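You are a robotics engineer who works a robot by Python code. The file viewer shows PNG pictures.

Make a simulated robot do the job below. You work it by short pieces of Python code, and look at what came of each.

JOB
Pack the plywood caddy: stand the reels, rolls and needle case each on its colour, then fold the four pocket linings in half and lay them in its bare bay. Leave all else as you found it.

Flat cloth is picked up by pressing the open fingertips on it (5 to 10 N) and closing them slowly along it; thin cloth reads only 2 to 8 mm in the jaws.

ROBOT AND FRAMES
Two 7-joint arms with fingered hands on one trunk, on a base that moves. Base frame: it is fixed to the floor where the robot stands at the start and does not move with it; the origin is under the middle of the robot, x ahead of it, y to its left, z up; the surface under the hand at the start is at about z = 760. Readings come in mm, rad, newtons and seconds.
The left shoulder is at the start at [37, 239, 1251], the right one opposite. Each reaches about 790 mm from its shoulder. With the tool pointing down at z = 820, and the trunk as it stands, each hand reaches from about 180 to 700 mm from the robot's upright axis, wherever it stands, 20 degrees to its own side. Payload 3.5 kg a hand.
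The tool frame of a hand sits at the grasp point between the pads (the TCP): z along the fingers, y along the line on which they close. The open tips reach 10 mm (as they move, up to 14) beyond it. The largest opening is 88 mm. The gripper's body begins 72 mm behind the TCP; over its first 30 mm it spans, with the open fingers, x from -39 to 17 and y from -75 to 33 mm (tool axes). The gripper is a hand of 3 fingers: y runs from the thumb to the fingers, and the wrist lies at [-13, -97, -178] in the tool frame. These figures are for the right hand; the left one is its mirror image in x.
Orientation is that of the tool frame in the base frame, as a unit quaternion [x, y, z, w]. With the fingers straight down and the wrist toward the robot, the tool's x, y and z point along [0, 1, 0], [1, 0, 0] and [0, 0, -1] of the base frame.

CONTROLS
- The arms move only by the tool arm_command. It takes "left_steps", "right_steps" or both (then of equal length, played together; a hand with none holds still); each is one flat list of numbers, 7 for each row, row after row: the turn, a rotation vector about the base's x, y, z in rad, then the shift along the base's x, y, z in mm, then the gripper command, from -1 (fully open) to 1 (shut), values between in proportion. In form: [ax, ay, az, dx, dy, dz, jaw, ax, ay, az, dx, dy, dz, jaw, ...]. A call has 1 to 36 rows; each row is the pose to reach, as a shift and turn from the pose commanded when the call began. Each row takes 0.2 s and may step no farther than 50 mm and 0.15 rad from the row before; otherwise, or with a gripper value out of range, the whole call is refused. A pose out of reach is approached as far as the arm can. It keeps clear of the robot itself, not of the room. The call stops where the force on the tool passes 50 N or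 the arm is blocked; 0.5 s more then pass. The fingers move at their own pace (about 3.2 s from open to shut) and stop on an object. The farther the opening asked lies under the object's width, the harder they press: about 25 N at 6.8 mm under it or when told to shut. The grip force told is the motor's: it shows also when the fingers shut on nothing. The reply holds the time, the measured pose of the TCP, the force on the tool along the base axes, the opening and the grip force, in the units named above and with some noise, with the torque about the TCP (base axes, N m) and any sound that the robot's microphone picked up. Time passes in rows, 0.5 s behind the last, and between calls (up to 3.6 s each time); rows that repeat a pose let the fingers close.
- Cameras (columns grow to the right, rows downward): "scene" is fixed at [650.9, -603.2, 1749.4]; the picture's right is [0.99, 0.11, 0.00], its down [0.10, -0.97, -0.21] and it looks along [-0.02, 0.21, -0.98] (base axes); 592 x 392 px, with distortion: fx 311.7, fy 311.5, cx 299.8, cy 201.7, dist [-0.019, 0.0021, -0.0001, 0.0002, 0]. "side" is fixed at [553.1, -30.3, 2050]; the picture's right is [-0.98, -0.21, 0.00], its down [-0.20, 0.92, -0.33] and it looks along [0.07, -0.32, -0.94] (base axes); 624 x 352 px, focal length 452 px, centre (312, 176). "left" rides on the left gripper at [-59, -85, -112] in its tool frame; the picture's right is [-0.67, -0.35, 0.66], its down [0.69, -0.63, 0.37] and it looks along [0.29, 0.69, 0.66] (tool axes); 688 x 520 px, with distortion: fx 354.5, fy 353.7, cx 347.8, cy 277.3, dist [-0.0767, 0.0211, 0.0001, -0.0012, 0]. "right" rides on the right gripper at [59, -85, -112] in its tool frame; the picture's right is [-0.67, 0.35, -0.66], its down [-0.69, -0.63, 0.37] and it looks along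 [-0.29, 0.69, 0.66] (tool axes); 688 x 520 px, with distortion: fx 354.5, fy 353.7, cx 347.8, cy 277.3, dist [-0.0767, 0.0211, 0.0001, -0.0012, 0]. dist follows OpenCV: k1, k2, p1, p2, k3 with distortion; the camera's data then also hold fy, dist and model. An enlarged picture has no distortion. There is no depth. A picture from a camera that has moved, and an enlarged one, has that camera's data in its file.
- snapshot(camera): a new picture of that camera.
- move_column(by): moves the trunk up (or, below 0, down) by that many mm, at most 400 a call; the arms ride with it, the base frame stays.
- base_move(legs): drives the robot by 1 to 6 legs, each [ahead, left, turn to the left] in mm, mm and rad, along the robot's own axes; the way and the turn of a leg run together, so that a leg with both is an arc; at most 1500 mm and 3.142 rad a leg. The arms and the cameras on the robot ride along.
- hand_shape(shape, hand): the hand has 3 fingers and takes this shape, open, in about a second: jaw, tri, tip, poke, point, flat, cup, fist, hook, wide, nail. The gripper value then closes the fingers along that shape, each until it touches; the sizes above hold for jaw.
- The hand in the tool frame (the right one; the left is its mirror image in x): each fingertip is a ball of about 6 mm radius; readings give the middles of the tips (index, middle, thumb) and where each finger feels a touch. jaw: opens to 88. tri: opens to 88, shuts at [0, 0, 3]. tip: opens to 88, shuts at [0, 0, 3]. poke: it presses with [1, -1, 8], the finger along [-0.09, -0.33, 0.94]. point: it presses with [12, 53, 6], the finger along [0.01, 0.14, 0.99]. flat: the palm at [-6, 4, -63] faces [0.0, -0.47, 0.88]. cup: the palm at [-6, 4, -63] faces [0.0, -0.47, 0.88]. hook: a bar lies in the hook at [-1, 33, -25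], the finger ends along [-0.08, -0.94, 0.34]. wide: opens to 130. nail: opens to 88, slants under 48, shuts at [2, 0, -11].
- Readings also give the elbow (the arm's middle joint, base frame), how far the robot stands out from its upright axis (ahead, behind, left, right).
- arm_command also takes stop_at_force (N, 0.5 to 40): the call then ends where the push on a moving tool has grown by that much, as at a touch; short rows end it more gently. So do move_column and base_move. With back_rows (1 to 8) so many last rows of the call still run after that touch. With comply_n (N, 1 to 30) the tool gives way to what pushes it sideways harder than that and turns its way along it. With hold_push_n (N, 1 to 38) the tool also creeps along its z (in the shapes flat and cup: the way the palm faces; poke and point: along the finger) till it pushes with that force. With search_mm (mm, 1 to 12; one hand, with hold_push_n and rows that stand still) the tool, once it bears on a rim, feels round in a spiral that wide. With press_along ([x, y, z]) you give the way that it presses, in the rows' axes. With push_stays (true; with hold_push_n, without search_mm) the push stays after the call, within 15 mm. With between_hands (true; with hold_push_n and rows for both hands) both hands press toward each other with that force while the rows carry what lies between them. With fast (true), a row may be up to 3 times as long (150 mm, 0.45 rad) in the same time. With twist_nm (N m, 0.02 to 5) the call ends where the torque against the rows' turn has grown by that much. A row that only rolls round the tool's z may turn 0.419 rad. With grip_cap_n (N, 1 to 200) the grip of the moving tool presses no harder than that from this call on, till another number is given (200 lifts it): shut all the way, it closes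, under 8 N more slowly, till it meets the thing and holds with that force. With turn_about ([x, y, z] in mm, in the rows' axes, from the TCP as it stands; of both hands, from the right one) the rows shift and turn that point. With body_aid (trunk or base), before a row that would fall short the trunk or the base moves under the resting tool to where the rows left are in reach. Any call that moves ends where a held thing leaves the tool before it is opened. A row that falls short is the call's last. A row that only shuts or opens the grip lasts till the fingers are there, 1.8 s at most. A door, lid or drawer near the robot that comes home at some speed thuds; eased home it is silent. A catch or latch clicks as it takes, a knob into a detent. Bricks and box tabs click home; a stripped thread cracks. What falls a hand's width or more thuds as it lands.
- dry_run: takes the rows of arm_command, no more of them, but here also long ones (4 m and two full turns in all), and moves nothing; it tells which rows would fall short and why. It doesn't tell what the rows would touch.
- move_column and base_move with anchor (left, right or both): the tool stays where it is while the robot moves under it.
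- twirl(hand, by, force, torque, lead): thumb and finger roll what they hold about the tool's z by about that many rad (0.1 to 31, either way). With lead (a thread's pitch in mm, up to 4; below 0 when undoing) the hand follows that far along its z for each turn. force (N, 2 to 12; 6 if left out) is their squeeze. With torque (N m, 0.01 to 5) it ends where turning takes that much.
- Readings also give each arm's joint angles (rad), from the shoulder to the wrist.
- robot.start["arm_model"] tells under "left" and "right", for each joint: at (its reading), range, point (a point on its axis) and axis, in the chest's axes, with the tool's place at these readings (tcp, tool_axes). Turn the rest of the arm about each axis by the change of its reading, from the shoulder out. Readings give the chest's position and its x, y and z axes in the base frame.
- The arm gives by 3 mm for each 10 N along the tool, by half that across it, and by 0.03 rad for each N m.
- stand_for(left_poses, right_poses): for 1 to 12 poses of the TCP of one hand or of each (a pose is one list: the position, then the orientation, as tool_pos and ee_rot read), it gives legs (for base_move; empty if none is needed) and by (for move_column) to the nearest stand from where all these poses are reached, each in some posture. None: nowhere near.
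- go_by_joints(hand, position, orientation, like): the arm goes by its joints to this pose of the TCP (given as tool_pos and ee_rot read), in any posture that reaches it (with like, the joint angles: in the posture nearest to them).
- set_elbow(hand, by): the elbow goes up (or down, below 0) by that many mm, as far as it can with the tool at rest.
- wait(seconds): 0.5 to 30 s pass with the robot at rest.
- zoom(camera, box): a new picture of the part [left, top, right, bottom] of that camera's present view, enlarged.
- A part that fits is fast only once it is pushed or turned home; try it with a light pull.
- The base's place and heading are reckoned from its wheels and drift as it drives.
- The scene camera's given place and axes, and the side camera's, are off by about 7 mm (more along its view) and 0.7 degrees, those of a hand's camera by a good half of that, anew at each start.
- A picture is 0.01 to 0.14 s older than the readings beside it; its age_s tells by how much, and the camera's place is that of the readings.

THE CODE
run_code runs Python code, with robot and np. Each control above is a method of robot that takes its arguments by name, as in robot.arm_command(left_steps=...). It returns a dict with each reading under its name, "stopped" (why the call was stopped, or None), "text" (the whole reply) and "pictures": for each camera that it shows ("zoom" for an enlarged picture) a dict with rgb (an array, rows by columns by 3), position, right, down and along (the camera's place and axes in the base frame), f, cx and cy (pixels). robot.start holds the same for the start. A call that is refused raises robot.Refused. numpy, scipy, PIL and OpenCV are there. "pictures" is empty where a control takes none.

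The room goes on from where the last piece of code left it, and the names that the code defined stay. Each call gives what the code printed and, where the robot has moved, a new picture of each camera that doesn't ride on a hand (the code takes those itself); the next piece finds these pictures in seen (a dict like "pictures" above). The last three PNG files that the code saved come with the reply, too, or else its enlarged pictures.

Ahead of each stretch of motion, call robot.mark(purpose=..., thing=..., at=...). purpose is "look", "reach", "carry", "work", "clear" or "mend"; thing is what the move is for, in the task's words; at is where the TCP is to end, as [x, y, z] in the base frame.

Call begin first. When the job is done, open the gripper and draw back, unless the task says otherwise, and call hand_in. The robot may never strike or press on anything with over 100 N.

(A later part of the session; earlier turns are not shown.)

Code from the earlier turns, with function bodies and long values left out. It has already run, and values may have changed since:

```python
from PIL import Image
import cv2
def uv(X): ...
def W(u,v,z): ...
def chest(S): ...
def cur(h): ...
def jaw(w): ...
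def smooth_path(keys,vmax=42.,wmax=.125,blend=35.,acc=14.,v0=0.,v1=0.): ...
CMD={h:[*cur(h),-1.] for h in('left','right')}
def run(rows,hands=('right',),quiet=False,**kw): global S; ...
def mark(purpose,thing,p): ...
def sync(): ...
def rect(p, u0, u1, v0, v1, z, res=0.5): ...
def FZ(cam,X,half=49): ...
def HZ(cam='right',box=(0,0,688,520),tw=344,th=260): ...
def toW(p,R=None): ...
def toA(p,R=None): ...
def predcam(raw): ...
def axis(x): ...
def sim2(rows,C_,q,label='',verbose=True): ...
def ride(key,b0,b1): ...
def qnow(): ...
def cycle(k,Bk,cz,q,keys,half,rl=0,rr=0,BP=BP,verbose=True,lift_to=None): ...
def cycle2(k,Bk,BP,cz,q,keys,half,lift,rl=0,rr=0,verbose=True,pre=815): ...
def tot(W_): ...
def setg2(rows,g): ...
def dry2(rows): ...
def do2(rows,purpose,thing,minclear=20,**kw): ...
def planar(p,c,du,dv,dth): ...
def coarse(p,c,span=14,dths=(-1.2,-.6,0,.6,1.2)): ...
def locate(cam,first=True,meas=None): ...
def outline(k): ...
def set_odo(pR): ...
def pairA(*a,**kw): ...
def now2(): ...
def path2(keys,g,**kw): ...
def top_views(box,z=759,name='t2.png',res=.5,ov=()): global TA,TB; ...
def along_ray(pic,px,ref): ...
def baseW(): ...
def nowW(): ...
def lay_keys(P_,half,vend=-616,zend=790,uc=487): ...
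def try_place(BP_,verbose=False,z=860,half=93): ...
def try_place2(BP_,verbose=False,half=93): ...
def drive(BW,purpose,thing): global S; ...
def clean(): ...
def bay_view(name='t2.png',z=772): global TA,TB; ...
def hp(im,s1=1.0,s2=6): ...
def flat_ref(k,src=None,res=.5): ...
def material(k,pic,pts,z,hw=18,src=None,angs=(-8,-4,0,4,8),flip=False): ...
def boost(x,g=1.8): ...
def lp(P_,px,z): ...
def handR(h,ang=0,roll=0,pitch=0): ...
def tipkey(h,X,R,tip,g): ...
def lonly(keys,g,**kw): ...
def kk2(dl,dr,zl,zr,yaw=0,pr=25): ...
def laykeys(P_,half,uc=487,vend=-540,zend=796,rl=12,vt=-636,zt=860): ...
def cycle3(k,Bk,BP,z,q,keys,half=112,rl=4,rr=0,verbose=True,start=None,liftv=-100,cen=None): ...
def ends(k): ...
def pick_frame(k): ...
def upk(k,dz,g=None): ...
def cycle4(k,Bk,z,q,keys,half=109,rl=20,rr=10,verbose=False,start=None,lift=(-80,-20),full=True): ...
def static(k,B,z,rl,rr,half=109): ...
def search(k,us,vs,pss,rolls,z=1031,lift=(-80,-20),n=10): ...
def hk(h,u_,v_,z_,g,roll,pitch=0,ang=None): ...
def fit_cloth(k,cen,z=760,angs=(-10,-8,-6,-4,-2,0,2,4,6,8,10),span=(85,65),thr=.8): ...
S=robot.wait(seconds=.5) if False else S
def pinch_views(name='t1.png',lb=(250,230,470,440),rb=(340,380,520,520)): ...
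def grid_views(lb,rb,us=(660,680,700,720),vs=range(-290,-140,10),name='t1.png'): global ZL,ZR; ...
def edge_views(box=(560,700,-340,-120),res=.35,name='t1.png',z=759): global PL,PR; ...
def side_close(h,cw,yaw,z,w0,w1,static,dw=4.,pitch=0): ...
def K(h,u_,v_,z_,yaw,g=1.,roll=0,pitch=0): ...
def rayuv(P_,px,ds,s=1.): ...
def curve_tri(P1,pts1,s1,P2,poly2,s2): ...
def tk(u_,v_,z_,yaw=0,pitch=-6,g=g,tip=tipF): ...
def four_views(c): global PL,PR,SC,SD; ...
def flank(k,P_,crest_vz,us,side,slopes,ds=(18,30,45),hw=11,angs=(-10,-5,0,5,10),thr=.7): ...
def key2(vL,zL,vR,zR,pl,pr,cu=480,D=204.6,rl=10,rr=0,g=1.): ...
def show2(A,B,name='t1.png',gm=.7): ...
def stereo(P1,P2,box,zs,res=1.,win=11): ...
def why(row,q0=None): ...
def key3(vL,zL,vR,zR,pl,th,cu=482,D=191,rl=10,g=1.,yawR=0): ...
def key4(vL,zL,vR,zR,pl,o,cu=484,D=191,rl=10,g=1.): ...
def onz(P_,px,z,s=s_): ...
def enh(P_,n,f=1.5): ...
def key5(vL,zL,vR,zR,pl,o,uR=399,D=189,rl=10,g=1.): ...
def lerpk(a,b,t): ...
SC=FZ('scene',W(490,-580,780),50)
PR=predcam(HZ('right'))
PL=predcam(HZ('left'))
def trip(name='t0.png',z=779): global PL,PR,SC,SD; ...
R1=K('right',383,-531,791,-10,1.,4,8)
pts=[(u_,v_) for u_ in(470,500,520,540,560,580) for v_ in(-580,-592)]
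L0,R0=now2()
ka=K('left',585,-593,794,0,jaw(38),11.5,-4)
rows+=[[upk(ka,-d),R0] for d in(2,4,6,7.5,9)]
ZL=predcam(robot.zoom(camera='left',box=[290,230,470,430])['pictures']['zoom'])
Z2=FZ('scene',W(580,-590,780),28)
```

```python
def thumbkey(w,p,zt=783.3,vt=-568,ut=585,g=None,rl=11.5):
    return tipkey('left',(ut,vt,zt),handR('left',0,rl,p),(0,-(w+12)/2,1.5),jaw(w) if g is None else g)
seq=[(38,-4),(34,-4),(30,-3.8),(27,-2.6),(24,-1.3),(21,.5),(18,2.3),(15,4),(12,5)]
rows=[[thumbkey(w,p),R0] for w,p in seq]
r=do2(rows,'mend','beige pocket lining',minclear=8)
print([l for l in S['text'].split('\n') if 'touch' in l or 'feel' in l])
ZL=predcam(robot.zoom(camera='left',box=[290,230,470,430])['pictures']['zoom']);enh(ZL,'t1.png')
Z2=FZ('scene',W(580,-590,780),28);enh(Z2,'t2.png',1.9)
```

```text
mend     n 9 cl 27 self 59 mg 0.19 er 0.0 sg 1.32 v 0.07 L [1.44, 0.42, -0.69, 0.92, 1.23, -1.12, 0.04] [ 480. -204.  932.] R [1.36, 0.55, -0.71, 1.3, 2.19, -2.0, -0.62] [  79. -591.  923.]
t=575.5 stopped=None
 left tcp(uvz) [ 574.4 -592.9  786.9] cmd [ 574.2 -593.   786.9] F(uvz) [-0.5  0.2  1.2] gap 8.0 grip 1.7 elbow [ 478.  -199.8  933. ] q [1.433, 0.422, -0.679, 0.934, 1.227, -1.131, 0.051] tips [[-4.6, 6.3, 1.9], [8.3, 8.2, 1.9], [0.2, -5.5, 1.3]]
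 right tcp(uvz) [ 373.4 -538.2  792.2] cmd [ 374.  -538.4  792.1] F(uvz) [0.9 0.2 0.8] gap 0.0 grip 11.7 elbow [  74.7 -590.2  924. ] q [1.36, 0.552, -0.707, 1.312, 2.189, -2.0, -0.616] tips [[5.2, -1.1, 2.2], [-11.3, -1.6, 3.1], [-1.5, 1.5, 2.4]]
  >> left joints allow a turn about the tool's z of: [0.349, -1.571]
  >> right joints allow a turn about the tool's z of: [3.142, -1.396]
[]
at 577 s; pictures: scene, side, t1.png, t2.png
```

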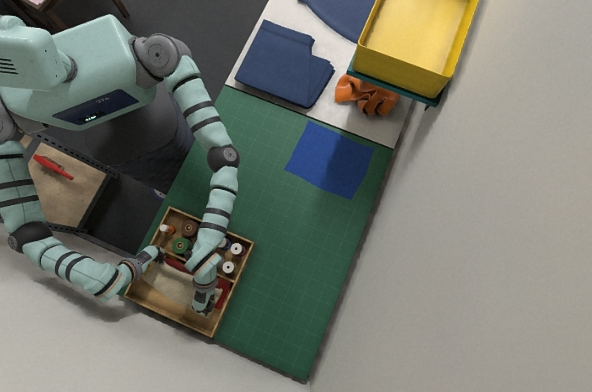

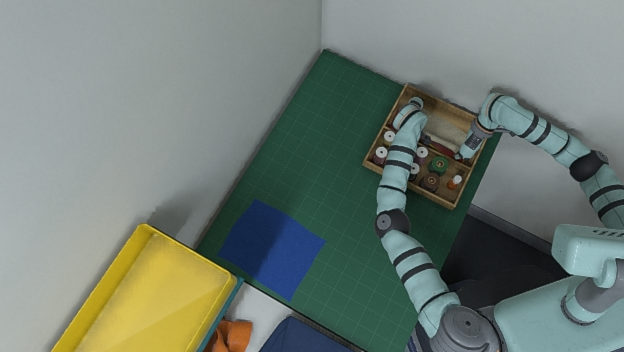

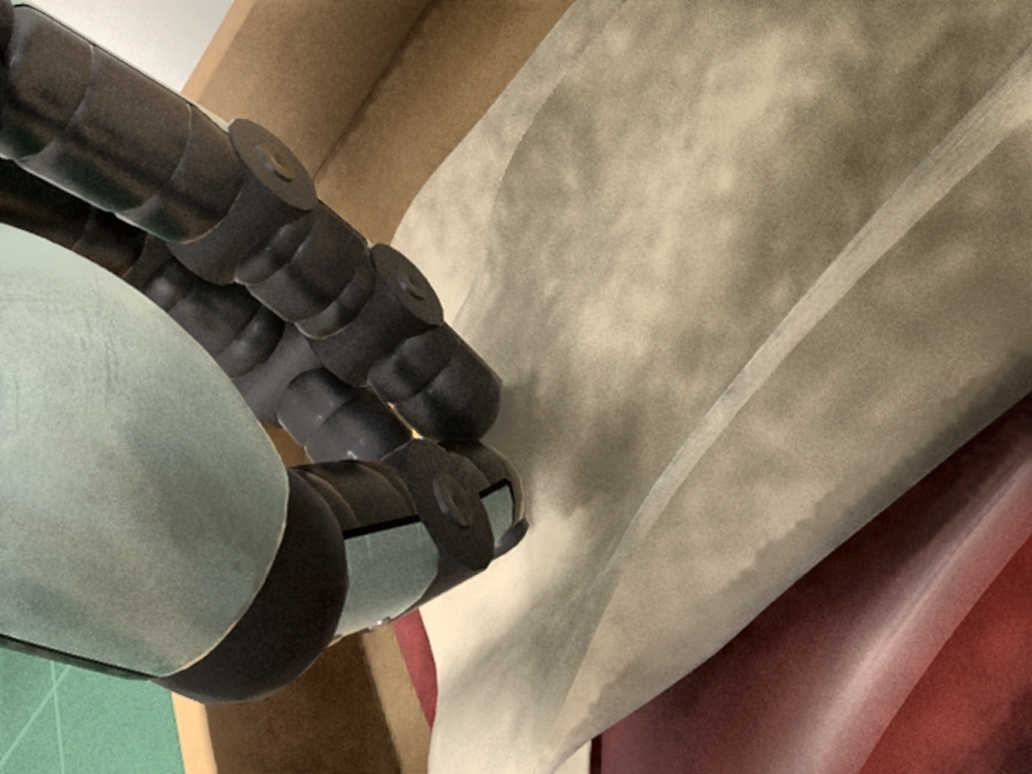

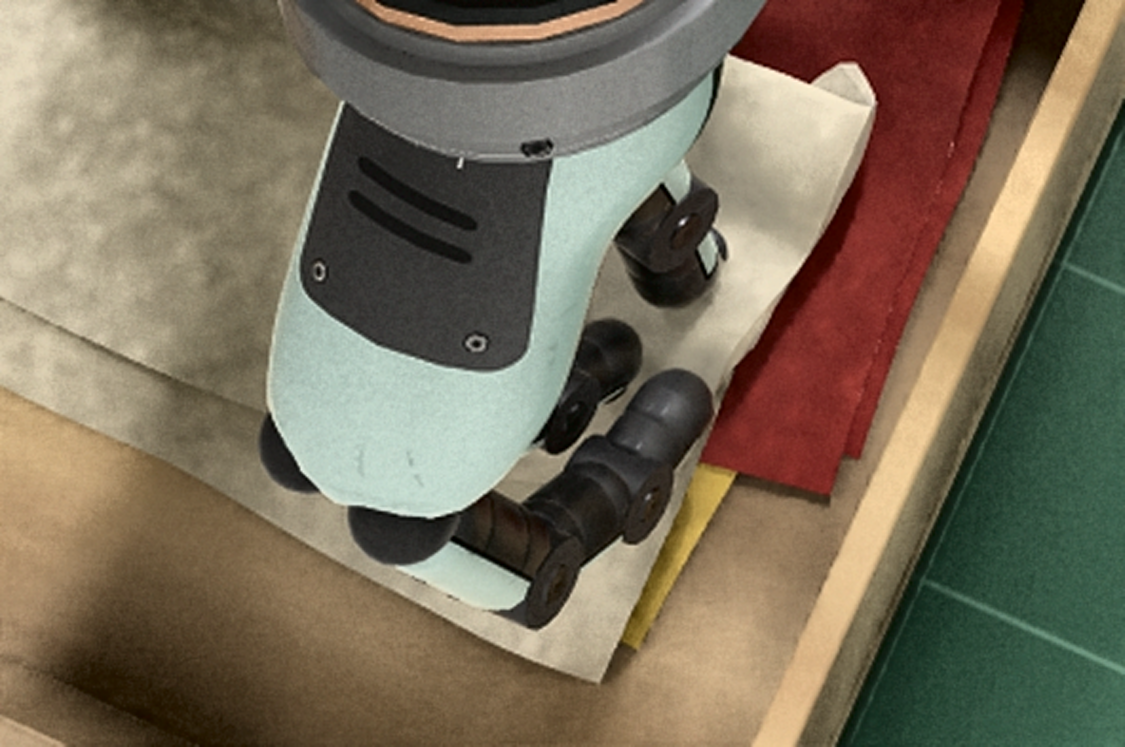

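```python
def idxkey(v_,zb,w,p,u_=580,rl=11.5):
    return tipkey('left',(u_,v_,zb+6),handR('left',0,rl,p),(-4.7,(w+12)/2,2.5),jaw(w))
print(S['left_fingertips'])
rows=[[idxkey(-590,776.5,16,0),R0],[idxkey(-589,774.5,20,-5),R0],[idxkey(-588,773,20,-6),R0],[idxkey(-588,773,20,-6),R0],[idxkey(-588,773,20,-6),R0]]
r=do2(rows,'mend','beige pocket lining',minclear=8)
print([l for l in S['text'].split('\n') if 'touch' in l or 'feel' in l or 'mean' in l])
ZL=predcam(robot.zoom(camera='left',box=[290,230,470,430])['pictures']['zoom']);enh(ZL,'t1.png')
Z2=FZ('scene',W(580,-590,780),28);enh(Z2,'t2.png',1.9)
```

```text
[[-4.6, 6.3, 1.9], [8.3, 8.2, 1.9], [0.2, -5.5, 1.3]]
mend     n 5 cl 27 self 63 mg 0.40 er 0.0 sg 1.32 v 0.11 L [1.56, 0.34, -0.71, 0.7, 1.3, -1.29, 0.02] [ 462. -235.  960.] R [1.36, 0.55, -0.71, 1.3, 2.19, -2.0, -0.63] [  79. -591.  923.]
t=579.7 stopped=None
 left tcp(uvz) [ 574.  -586.3  784.8] cmd [ 573.8 -585.6  785.1] F(uvz) [ 0.2 -0.  -0.2] gap 20.6 grip 0.1 elbow [ 459.5 -232.4  961. ] q [1.555, 0.342, -0.705, 0.716, 1.302, -1.304, 0.028] tips [[-5.2, 15.7, 3.6], [9.0, 15.6, 2.5], [0.1, -16.7, 1.5]]
 right tcp(uvz) [ 373.4 -538.1  792.2] cmd [ 374.  -538.4  792.1] F(uvz) [ 0.9 -0.2  0.4] gap 0.0 grip 11.7 elbow [  74.7 -590.2  924. ] q [1.36, 0.552, -0.707, 1.314, 2.189, -2.0, -0.616] tips [[5.2, -1.1, 2.2], [-11.3, -1.6, 3.1], [-1.5, 1.5, 2.4]]
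  >> left_mean force: [0.32, -0.24, -0.06]
  >> right_mean force: [0.81, -0.43, 0.54]
  >> left joints allow a turn about the tool's z of: [0.175, -1.396]
  >> right joints allow a turn about the tool's z of: [3.142, -1.222]
['left_mean force: [0.32, -0.24, -0.06]', 'right_mean force: [0.81, -0.43, 0.54]']
at 581 s; pictures: scene, side, t1.png, t2.png
```

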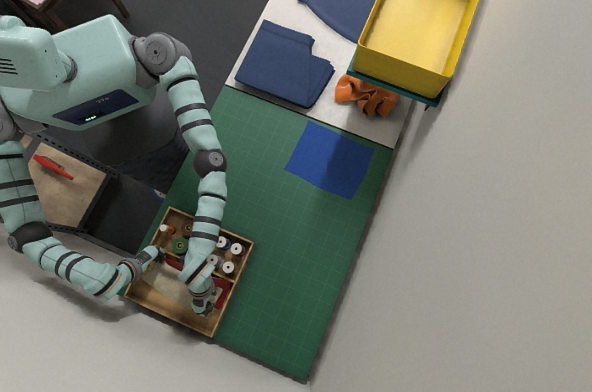

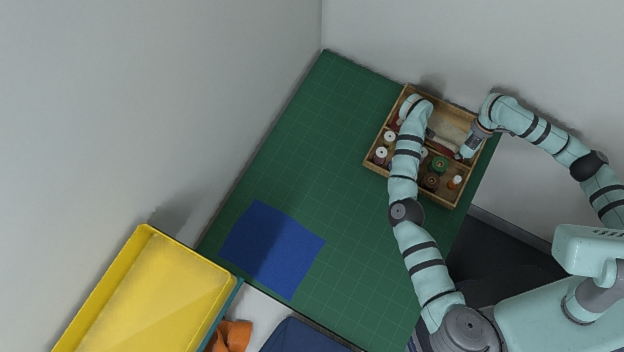

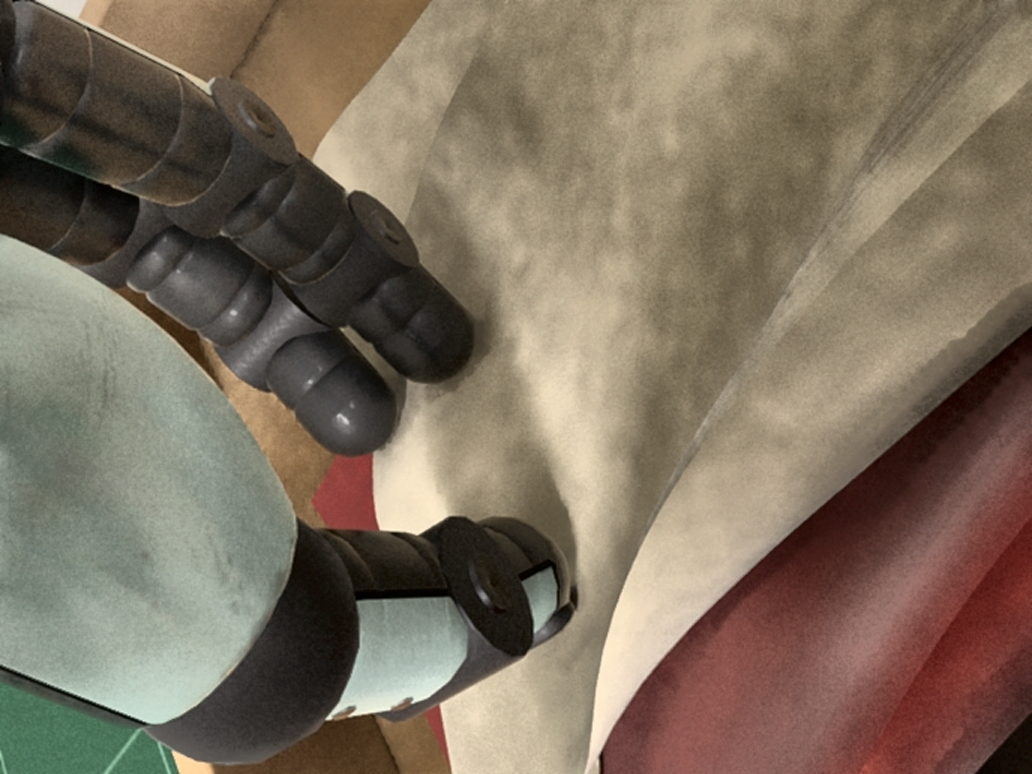

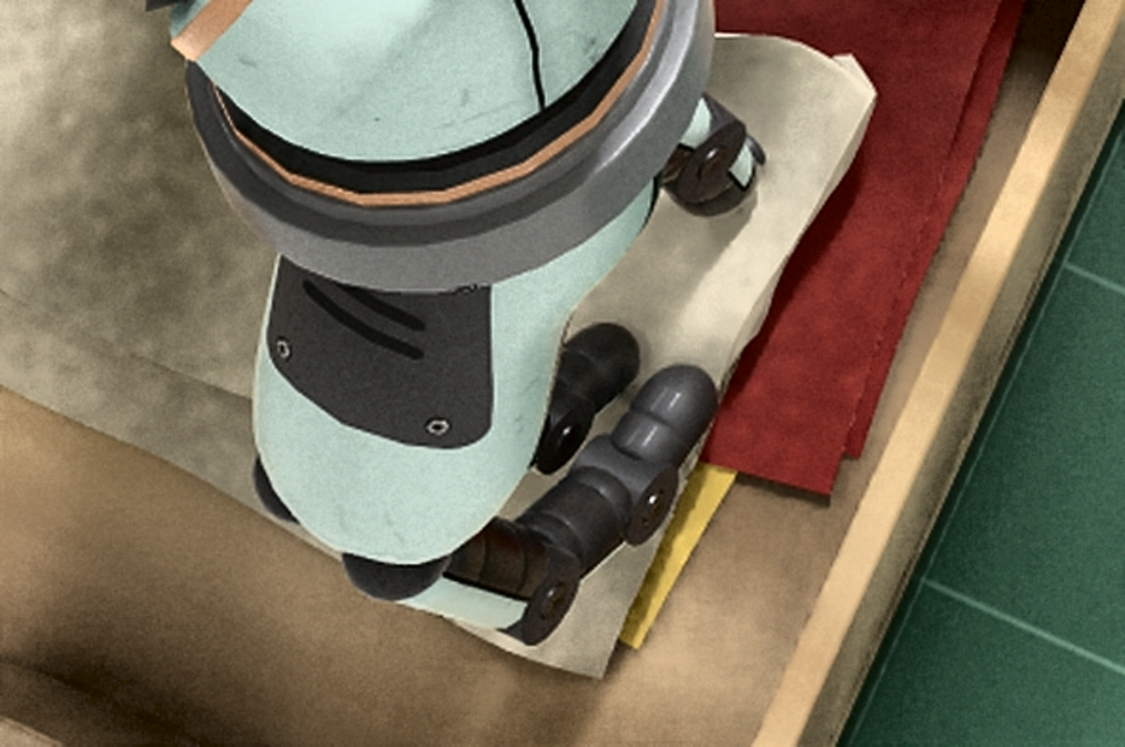

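```python
def gridrect(P_,box,z,res=.2,step=10):
    im=rect(P_,*box,z,res)[0].copy();g=cv2.createCLAHE(3.,(3,3));lab=cv2.cvtColor(im,cv2.COLOR_RGB2LAB);lab[...,0]=g.apply(lab[...,0]);im=cv2.cvtColor(lab,cv2.COLOR_LAB2RGB)
    for u_ in range(int(np.ceil(box[0]/20)*20),int(box[1])+1,20): cv2.putText(im,'-'+str(u_),(0,int((box[1]-u_)/res)+4),0,.4,(255,255,0))
    for v_ in range(int(np.ceil(box[2]/20)*20),int(box[3]),20): x_=int((box[3]-v_)/res);cv2.line(im,(x_,0),(x_,10),(255,255,0),1);cv2.putText(im,str(v_),(x_-16,24),0,.4,(255,255,0))
    return im
PL=predcam(HZ('left'));Z2=FZ('scene',W(560,-590,780),34)
Image.fromarray(np.hstack([gridrect(P_,(480,625,-650,-510),772) for P_ in(PL,Z2)])).save('t0.png')
```

```text
at 585 s; pictures: t0.png
```

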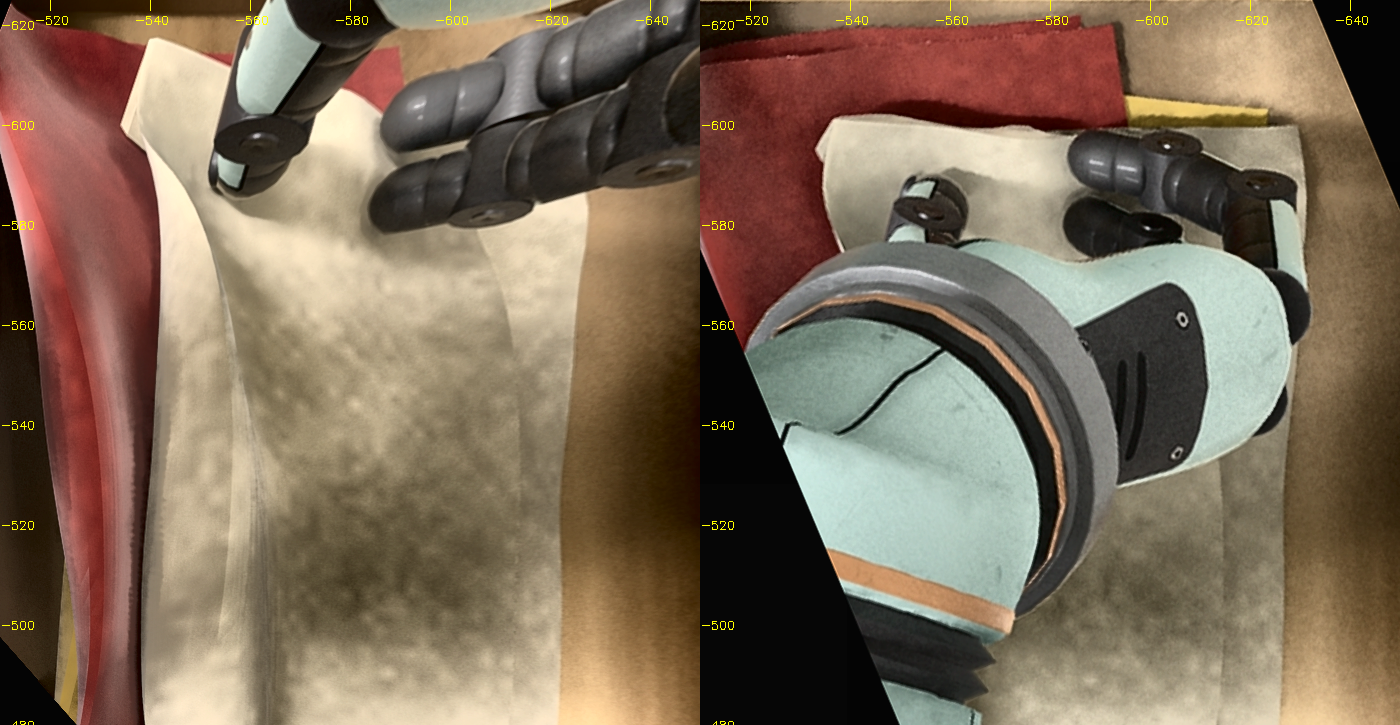

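```python
mark('mend','beige pocket lining',idxkey(-600,771,20,-6)[0])
rows=[[idxkey(v_,773,20,-6)] for v_ in(-588,-588,-588,-590,-593,-596,-599,-602)]
r=run(rows,('left',),hold_push_n=3,press_along=[0,0,-1])
print([l for l in S['text'].split('\n') if 'touch' in l or 'feel' in l or 'push' in l],uv(toW(cur('left')[0])))
PL=predcam(HZ('left'));Z2=FZ('scene',W(560,-590,780),34)
Image.fromarray(np.hstack([gridrect(P_,(480,625,-650,-510),772) for P_ in(PL,Z2)])).save('t0.png')
```

```text
t=587.2 stopped=None
 left tcp(uvz) [ 573.7 -600.3  782. ] cmd [ 573.7 -600.3  782. ] F(uvz) [0.1 1.5 4.8] gap 20.3 grip 0.0 elbow [ 438.9 -254.2  977. ] q [1.628, 0.26, -0.695, 0.506, 1.3, -1.223, -0.089] tips [[-5.2, 14.0, 3.4], [9.0, 15.6, 2.5], [-0.5, -17.4, 2.0]]
  >> left joints allow a turn about the tool's z of: [0.0, -1.222]
[] [ 584.5 -587.1  780.9]
at 590 s; pictures: scene, side, t0.png
```

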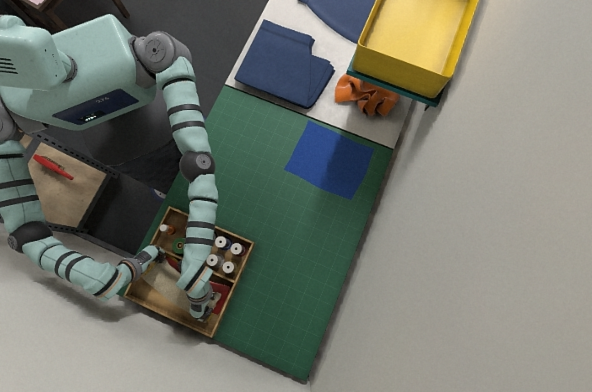

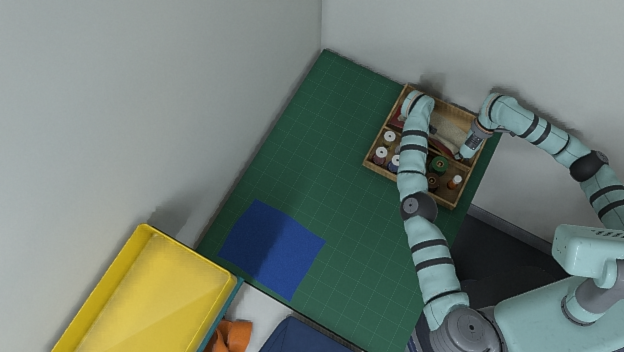

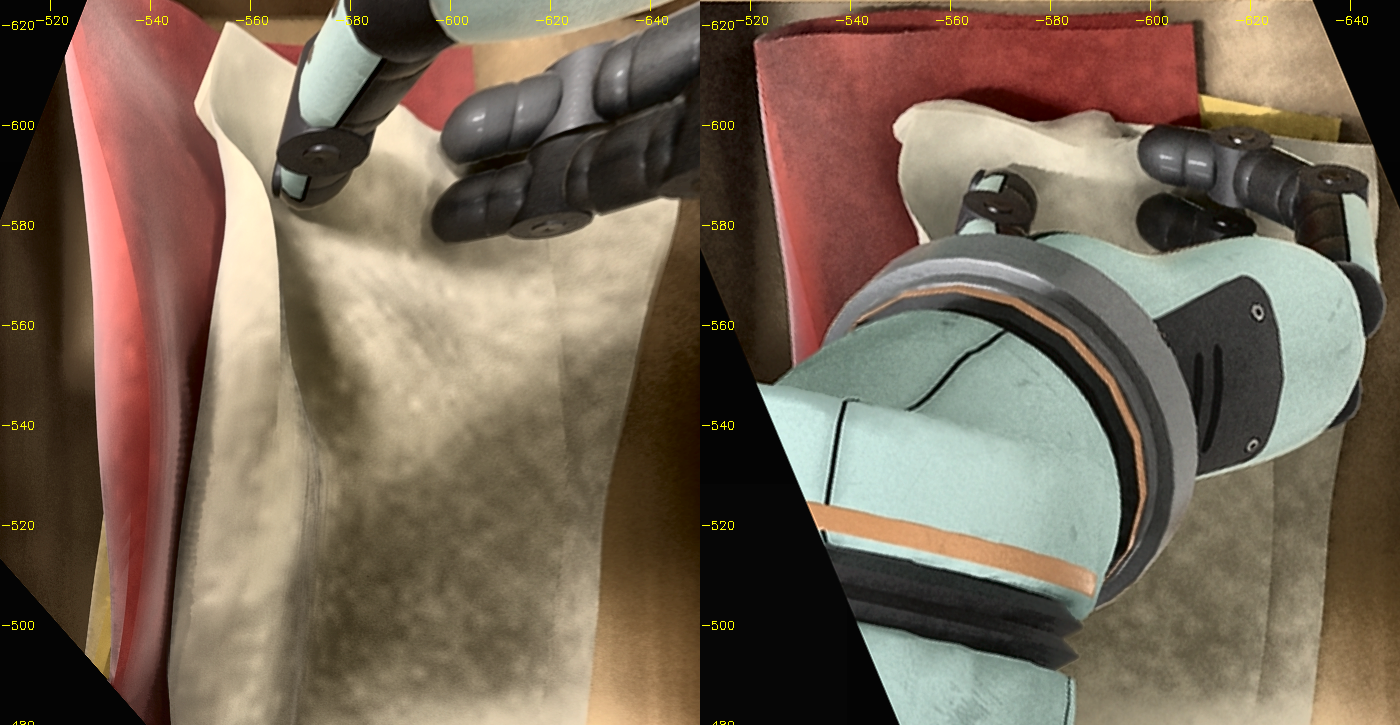

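```python
zc=uv(toW(cur('left')[0]))[2]
k0=CMD['left'];d=toA(W(585,-572,781),handR('left',0,11.5,-6))[0]-toA(W(585,-588,781),handR('left',0,11.5,-6))[0]
mark('mend','beige pocket lining',k0[0]+d)
rows=[[(k0[0]+d*t,k0[1],jaw(20))] for t in(.15,.35,.6,.85,1)]
r=run(rows,('left',),hold_push_n=3,press_along=[0,0,-1])
print(uv(toW(cur('left')[0])))
PL=predcam(HZ('left'));Z2=FZ('scene',W(560,-590,780),34)
Image.fromarray(np.hstack([gridrect(P_,(480,625,-650,-510),770) for P_ in(PL,Z2)])).save('t0.png')
R0=now2()[1]
for p in(0,1.5):
  for rl in(9,11.5):
    k=K('left',584,-601,780,0,jaw(36),rl,p);q,w=sim2(smooth_path([now2(),[k,R0]]),chest(S),qnow(),'r%d p%d'%(rl,p))
```

```text
t=591.2 stopped=None
 left tcp(uvz) [ 574.1 -584.7  782.9] cmd [ 574.1 -584.7  782.9] F(uvz) [ 0.7 -0.8  2.4] gap 21.3 grip 0.0 elbow [ 460.6 -229.   958. ] q [1.543, 0.347, -0.7, 0.737, 1.293, -1.306, 0.035] tips [[-5.9, 16.2, 2.5], [9.0, 15.6, 2.5], [-0.5, -17.4, 2.0]]
  >> left joints allow a turn about the tool's z of: [0.175, -1.396]
[ 584.3 -571.5  781.8]
r9 p0    n 3 cl 27 self 61 mg 0.17 er 0.0 sg 1.32 v 0.12 L [1.62, 0.25, -0.65, 0.47, 1.32, -1.1, -0.18] [ 441. -256.  971.] R [1.36, 0.55, -0.71, 1.3, 2.19, -2.0, -0.63] [  79. -591.  923.]
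r11 p0   n 3 cl 27 self 55 mg 0.25 er 0.0 sg 1.32 v 0.09 L [1.59, 0.27, -0.68, 0.55, 1.27, -1.1, -0.12] [ 446. -250.  964.] R [1.36, 0.55, -0.71, 1.3, 2.19, -2.0, -0.63] [  79. -591.  923.]
r9 p1    n 4 cl 27 self 61 mg 0.24 er 0.0 sg 1.32 v 0.07 L [1.58, 0.27, -0.65, 0.54, 1.3, -1.09, -0.15] [ 448. -248.  963.] R [1.36, 0.55, -0.71, 1.3, 2.19, -2.0, -0.63] [  79. -591.  923.]
r11 p1   n 4 cl 27 self 55 mg 0.31 er 0.0 sg 1.32 v 0.07 L [1.56, 0.29, -0.68, 0.61, 1.25, -1.09, -0.1] [ 451. -243.  957.] R [1.36, 0.55, -0.71, 1.3, 2.19, -2.0, -0.63] [  79. -591.  923.]
at 594 s; pictures: scene, side, t0.png
```

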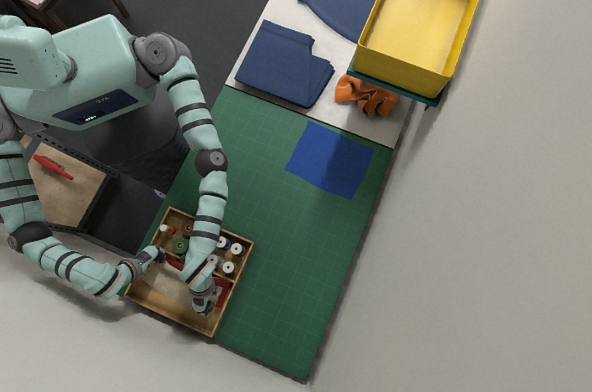

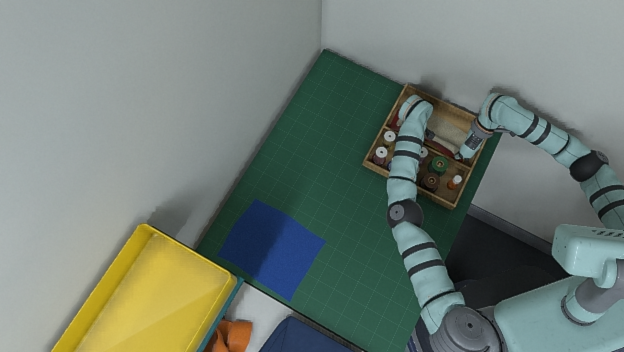

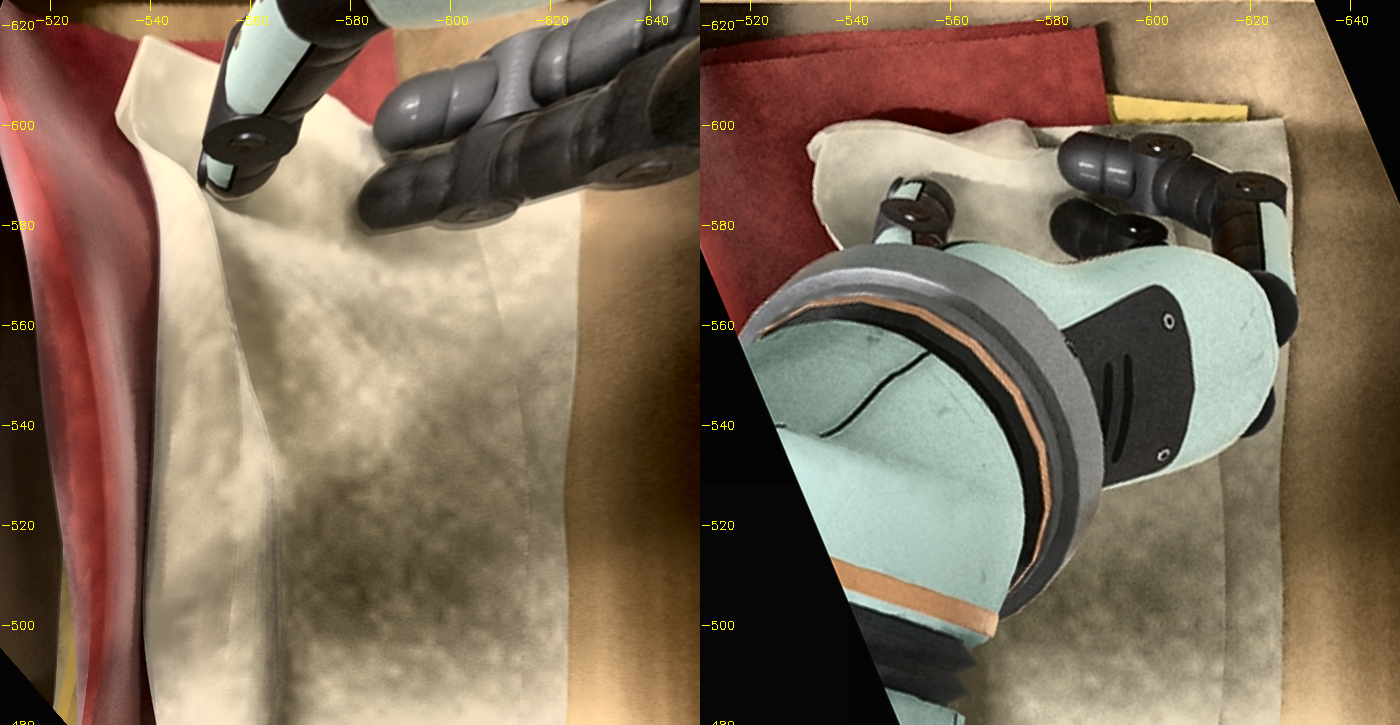

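```python
L0,R0=now2()
ks=[[upk(L0,6,jaw(22)),R0],[idxkey(-606,780,27,-3),R0],[idxkey(-623,775,31,-.5),R0],[idxkey(-623,768,31,-.5),R0]]
rows=smooth_path([now2()]+ks,vmax=10,blend=4,acc=7)
r=do2(rows,'mend','beige pocket lining',minclear=8)
rows=[[idxkey(-623,768,31,-.5)]]*3
r=run(rows,('left',),hold_push_n=6,press_along=[0,0,-1])
print(uv(toW(cur('left')[0])),uv(np.array(S['left_wrist_torque'])*1000))
PL=predcam(HZ('left'));Z2=FZ('scene',W(560,-590,780),34)
Image.fromarray(np.hstack([gridrect(P_,(480,625,-650,-510),770) for P_ in(PL,Z2)])).save('t0.png')
```

```text
mend     n 6 cl 27 self 55 mg 0.21 er 0.0 sg 1.32 v 0.06 L [1.6, 0.25, -0.68, 0.51, 1.27, -1.09, -0.14] [ 442. -254.  967.] R [1.36, 0.55, -0.71, 1.3, 2.19, -2.0, -0.63] [  79. -591.  923.]
t=598.2 stopped=None
 left tcp(uvz) [ 573.2 -615.5  779.6] cmd [ 573.  -614.7  778.7] F(uvz) [0.  0.2 4.3] gap 31.5 grip 0.0 elbow [ 440.  -250.8  968. ] q [1.597, 0.262, -0.677, 0.532, 1.267, -1.108, -0.131] tips [[-4.6, 20.6, 2.4], [8.5, 20.8, 2.9], [0.6, -21.8, 1.8]]
 right tcp(uvz) [ 374.5 -538.6  791.7] cmd [ 374.  -538.4  792.1] F(uvz) [-1.6  0.9 -0.2] gap 0.0 grip 3.0 elbow [  76.7 -589.7  924. ] q [1.361, 0.546, -0.707, 1.302, 2.185, -2.0, -0.621] tips [[5.1, 0.0, 3.0], [-10.3, 0.5, 2.8], [-1.5, 1.5, 2.4]]
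  >> left joints allow a turn about the tool's z of: [0.0, -1.222]
  >> right joints allow a turn about the tool's z of: [3.142, -1.396]
t=599.0 stopped=None
 left tcp(uvz) [ 573.1 -615.   779.7] cmd [ 573.1 -615.   779.7] F(uvz) [ 0.7 -0.5  6.4] gap 30.1 grip 0.1 elbow [ 440.9 -250.5  968. ] q [1.597, 0.262, -0.677, 0.534, 1.265, -1.108, -0.129] tips [[-4.6, 20.6, 2.4], [8.5, 20.8, 2.9], [0.4, -21.4, 3.6]]
  >> left_mean force: [0.39, -0.45, 5.9]
  >> right_mean force: [-1.21, 1.17, -0.09]
  >> left joints allow a turn about the tool's z of: [0.0, -1.222]
[ 584.2 -601.9  778.6] [  -8.9 -180.1  -70. ]
at 601 s; pictures: scene, side, t0.png
```

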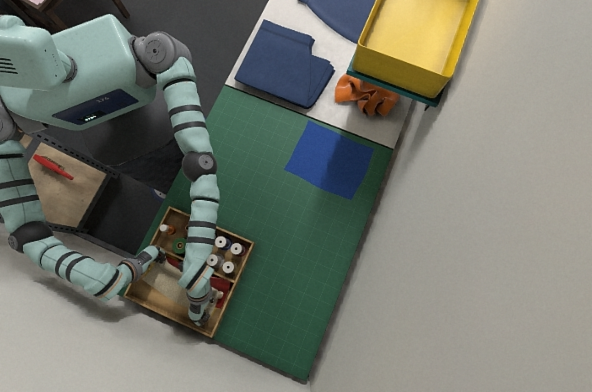

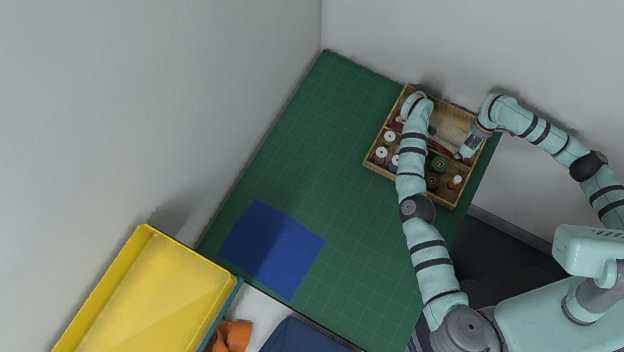

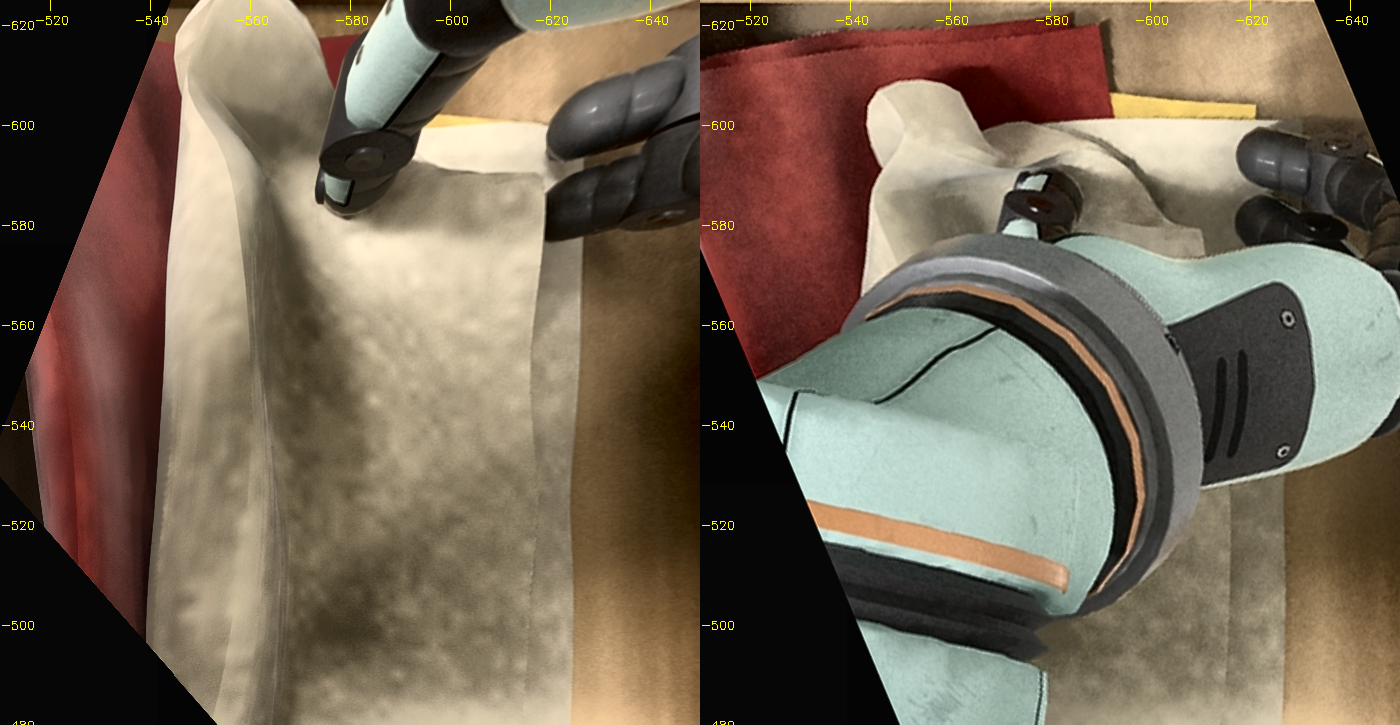

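```python
ZL=predcam(robot.zoom(camera='left',box=[290,230,490,460])['pictures']['zoom']);enh(ZL,'t1.png')
Z2=FZ('scene',W(585,-585,780),24);enh(Z2,'t2.png',1.9)
trip('t0.png',772)
```

```text
at 610 s; pictures: t1.png, t2.png, t0.png
```

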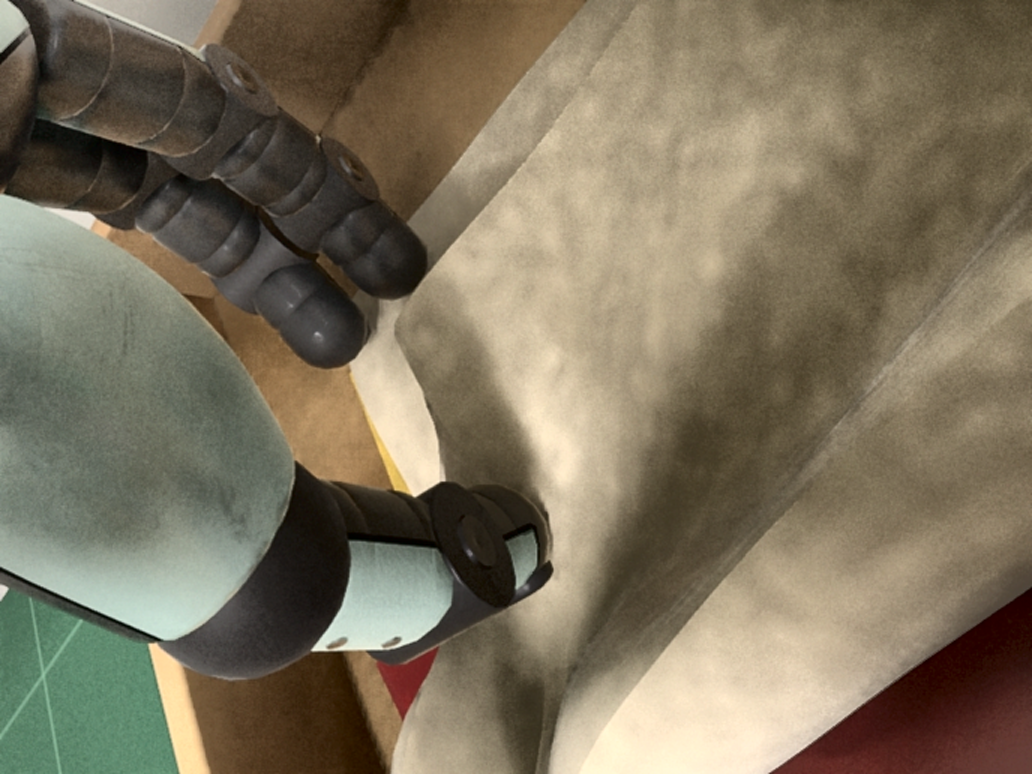

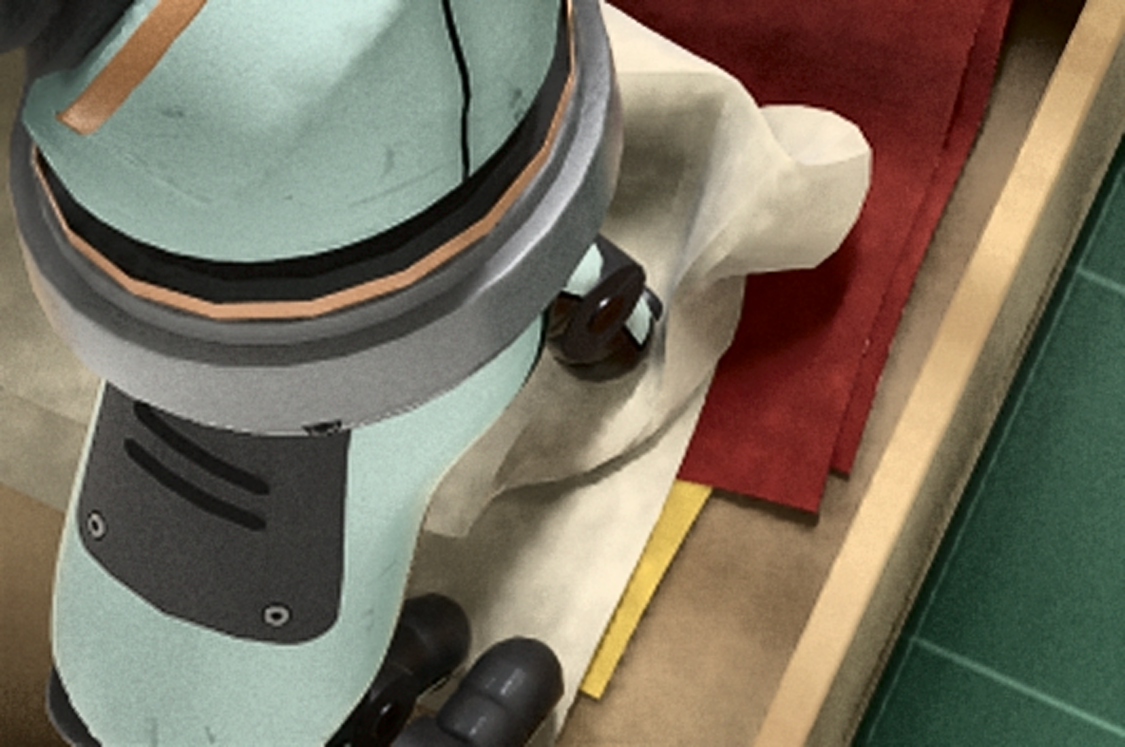

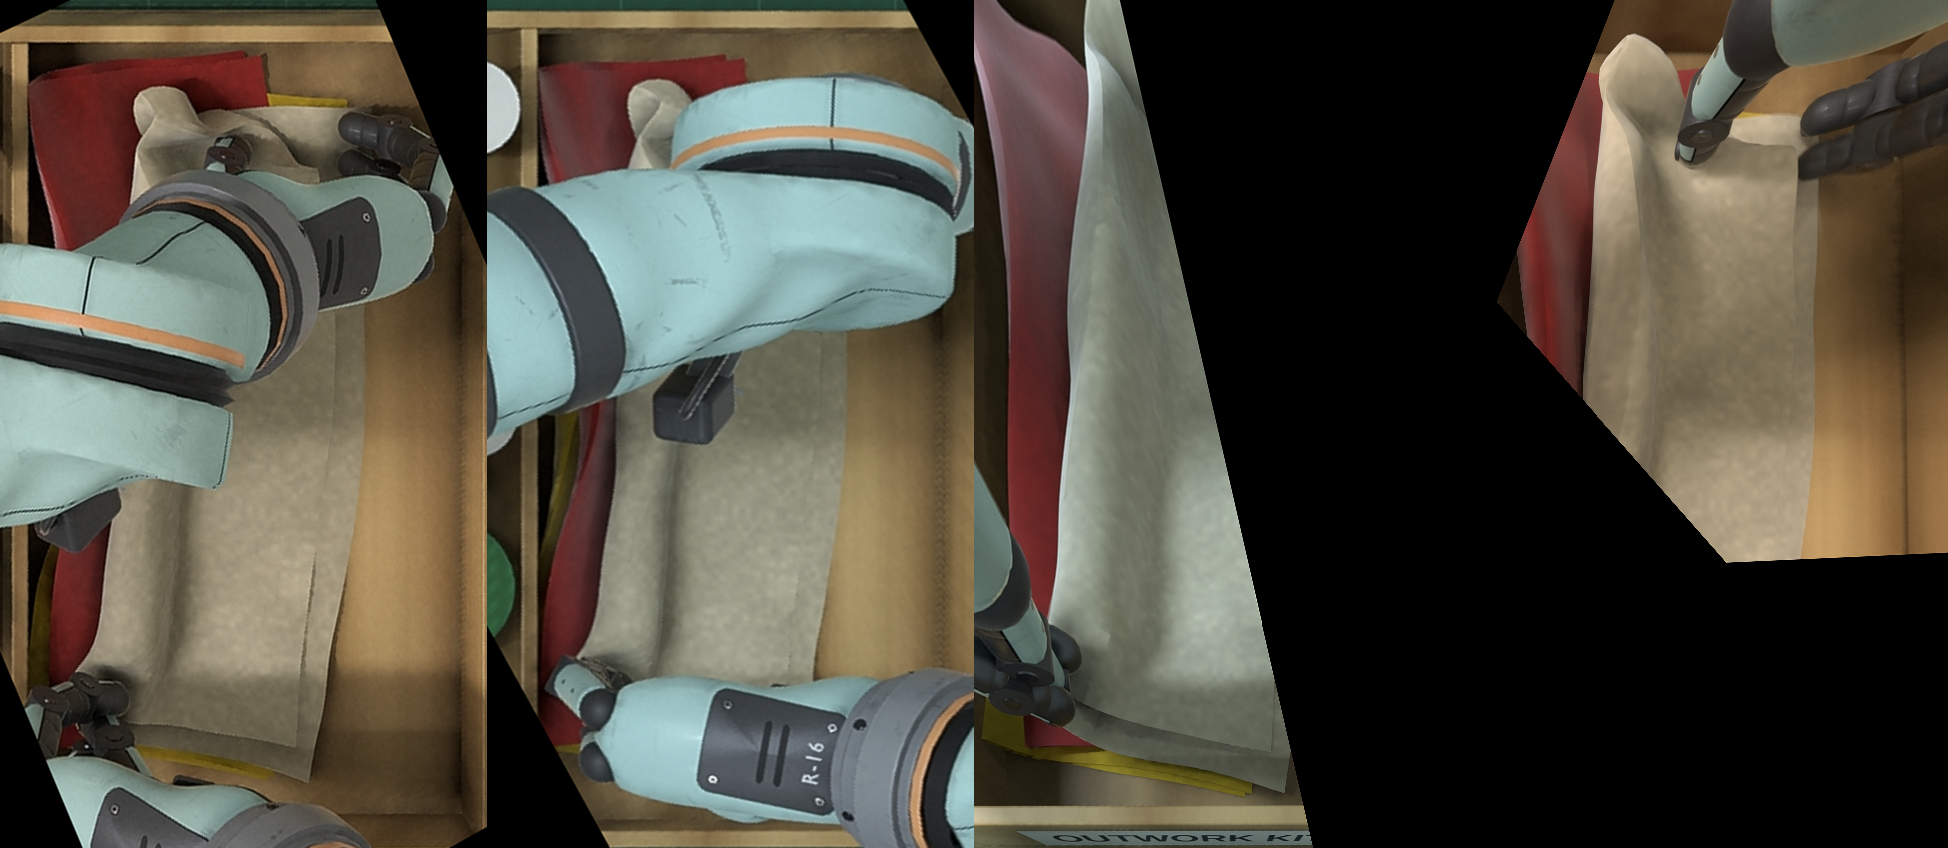

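```python
sync();L0,R0=now2()
k1=K('left',582,-602,790,0,jaw(31),11,-.5);k2=K('left',568,-604,790,0,jaw(31),9,-2)
rows=smooth_path([now2(),[k1,R0],[k2,R0]],vmax=8,blend=4,acc=6)
r=do2(rows,'mend','beige pocket lining',minclear=8)
ZL=predcam(robot.zoom(camera='left',box=[290,230,490,460])['pictures']['zoom']);enh(ZL,'t1.png')
Z2=FZ('scene',W(585,-585,780),24);enh(Z2,'t2.png',1.9)
PL=predcam(HZ('left'));Z3=FZ('scene',W(560,-590,780),34)
Image.fromarray(np.hstack([gridrect(P_,(480,625,-650,-510),770) for P_ in(PL,Z3)])).save('t0.png');print(uv(PL['position']))
```

```text
mend     n 4 cl 27 self 49 mg 0.20 er 0.0 sg 1.32 v 0.03 L [1.63, 0.23, -0.66, 0.5, 1.3, -1.17, -0.09] [ 436. -259.  976.] R [1.36, 0.55, -0.7, 1.3, 2.18, -2.0, -0.63] [  79. -590.  923.]
t=613.3 stopped=stopped in row 4 (left hand): the held thing left the tool; the commanded pose is now the measured one
 left tcp(uvz) [ 557.8 -616.9  789.2] cmd [ 557.8 -616.9  789.2] F(uvz) [ 0.   0.  -1.2] gap 30.1 grip 0.1 elbow [ 438.6 -253.2  972. ] q [1.611, 0.255, -0.661, 0.555, 1.293, -1.187, -0.058] tips [[-4.6, 20.6, 2.4], [8.5, 20.8, 2.9], [0.9, -22.1, 2.0]]
 right tcp(uvz) [ 374.7 -538.8  791.8] cmd [ 374.7 -538.8  791.8] F(uvz) [0.1 1.1 0.3] gap 0.0 grip 12.1 elbow [  75.7 -590.   925. ] q [1.361, 0.546, -0.707, 1.306, 2.187, -2.0, -0.62] tips [[7.2, -2.0, 1.8], [-9.6, 0.0, 2.7], [-0.7, 0.5, 2.3]]
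  >> left joints allow a turn about the tool's z of: [0.0, -1.047]
  >> right joints allow a turn about the tool's z of: [3.142, -1.047]
  >> stopped in row 4 (left hand): the held thing left the tool; the commanded pose is now the measured one
[ 492.  -523.   891.8]
at 615 s; pictures: scene, side, t1.png, t2.png, t0.png
```

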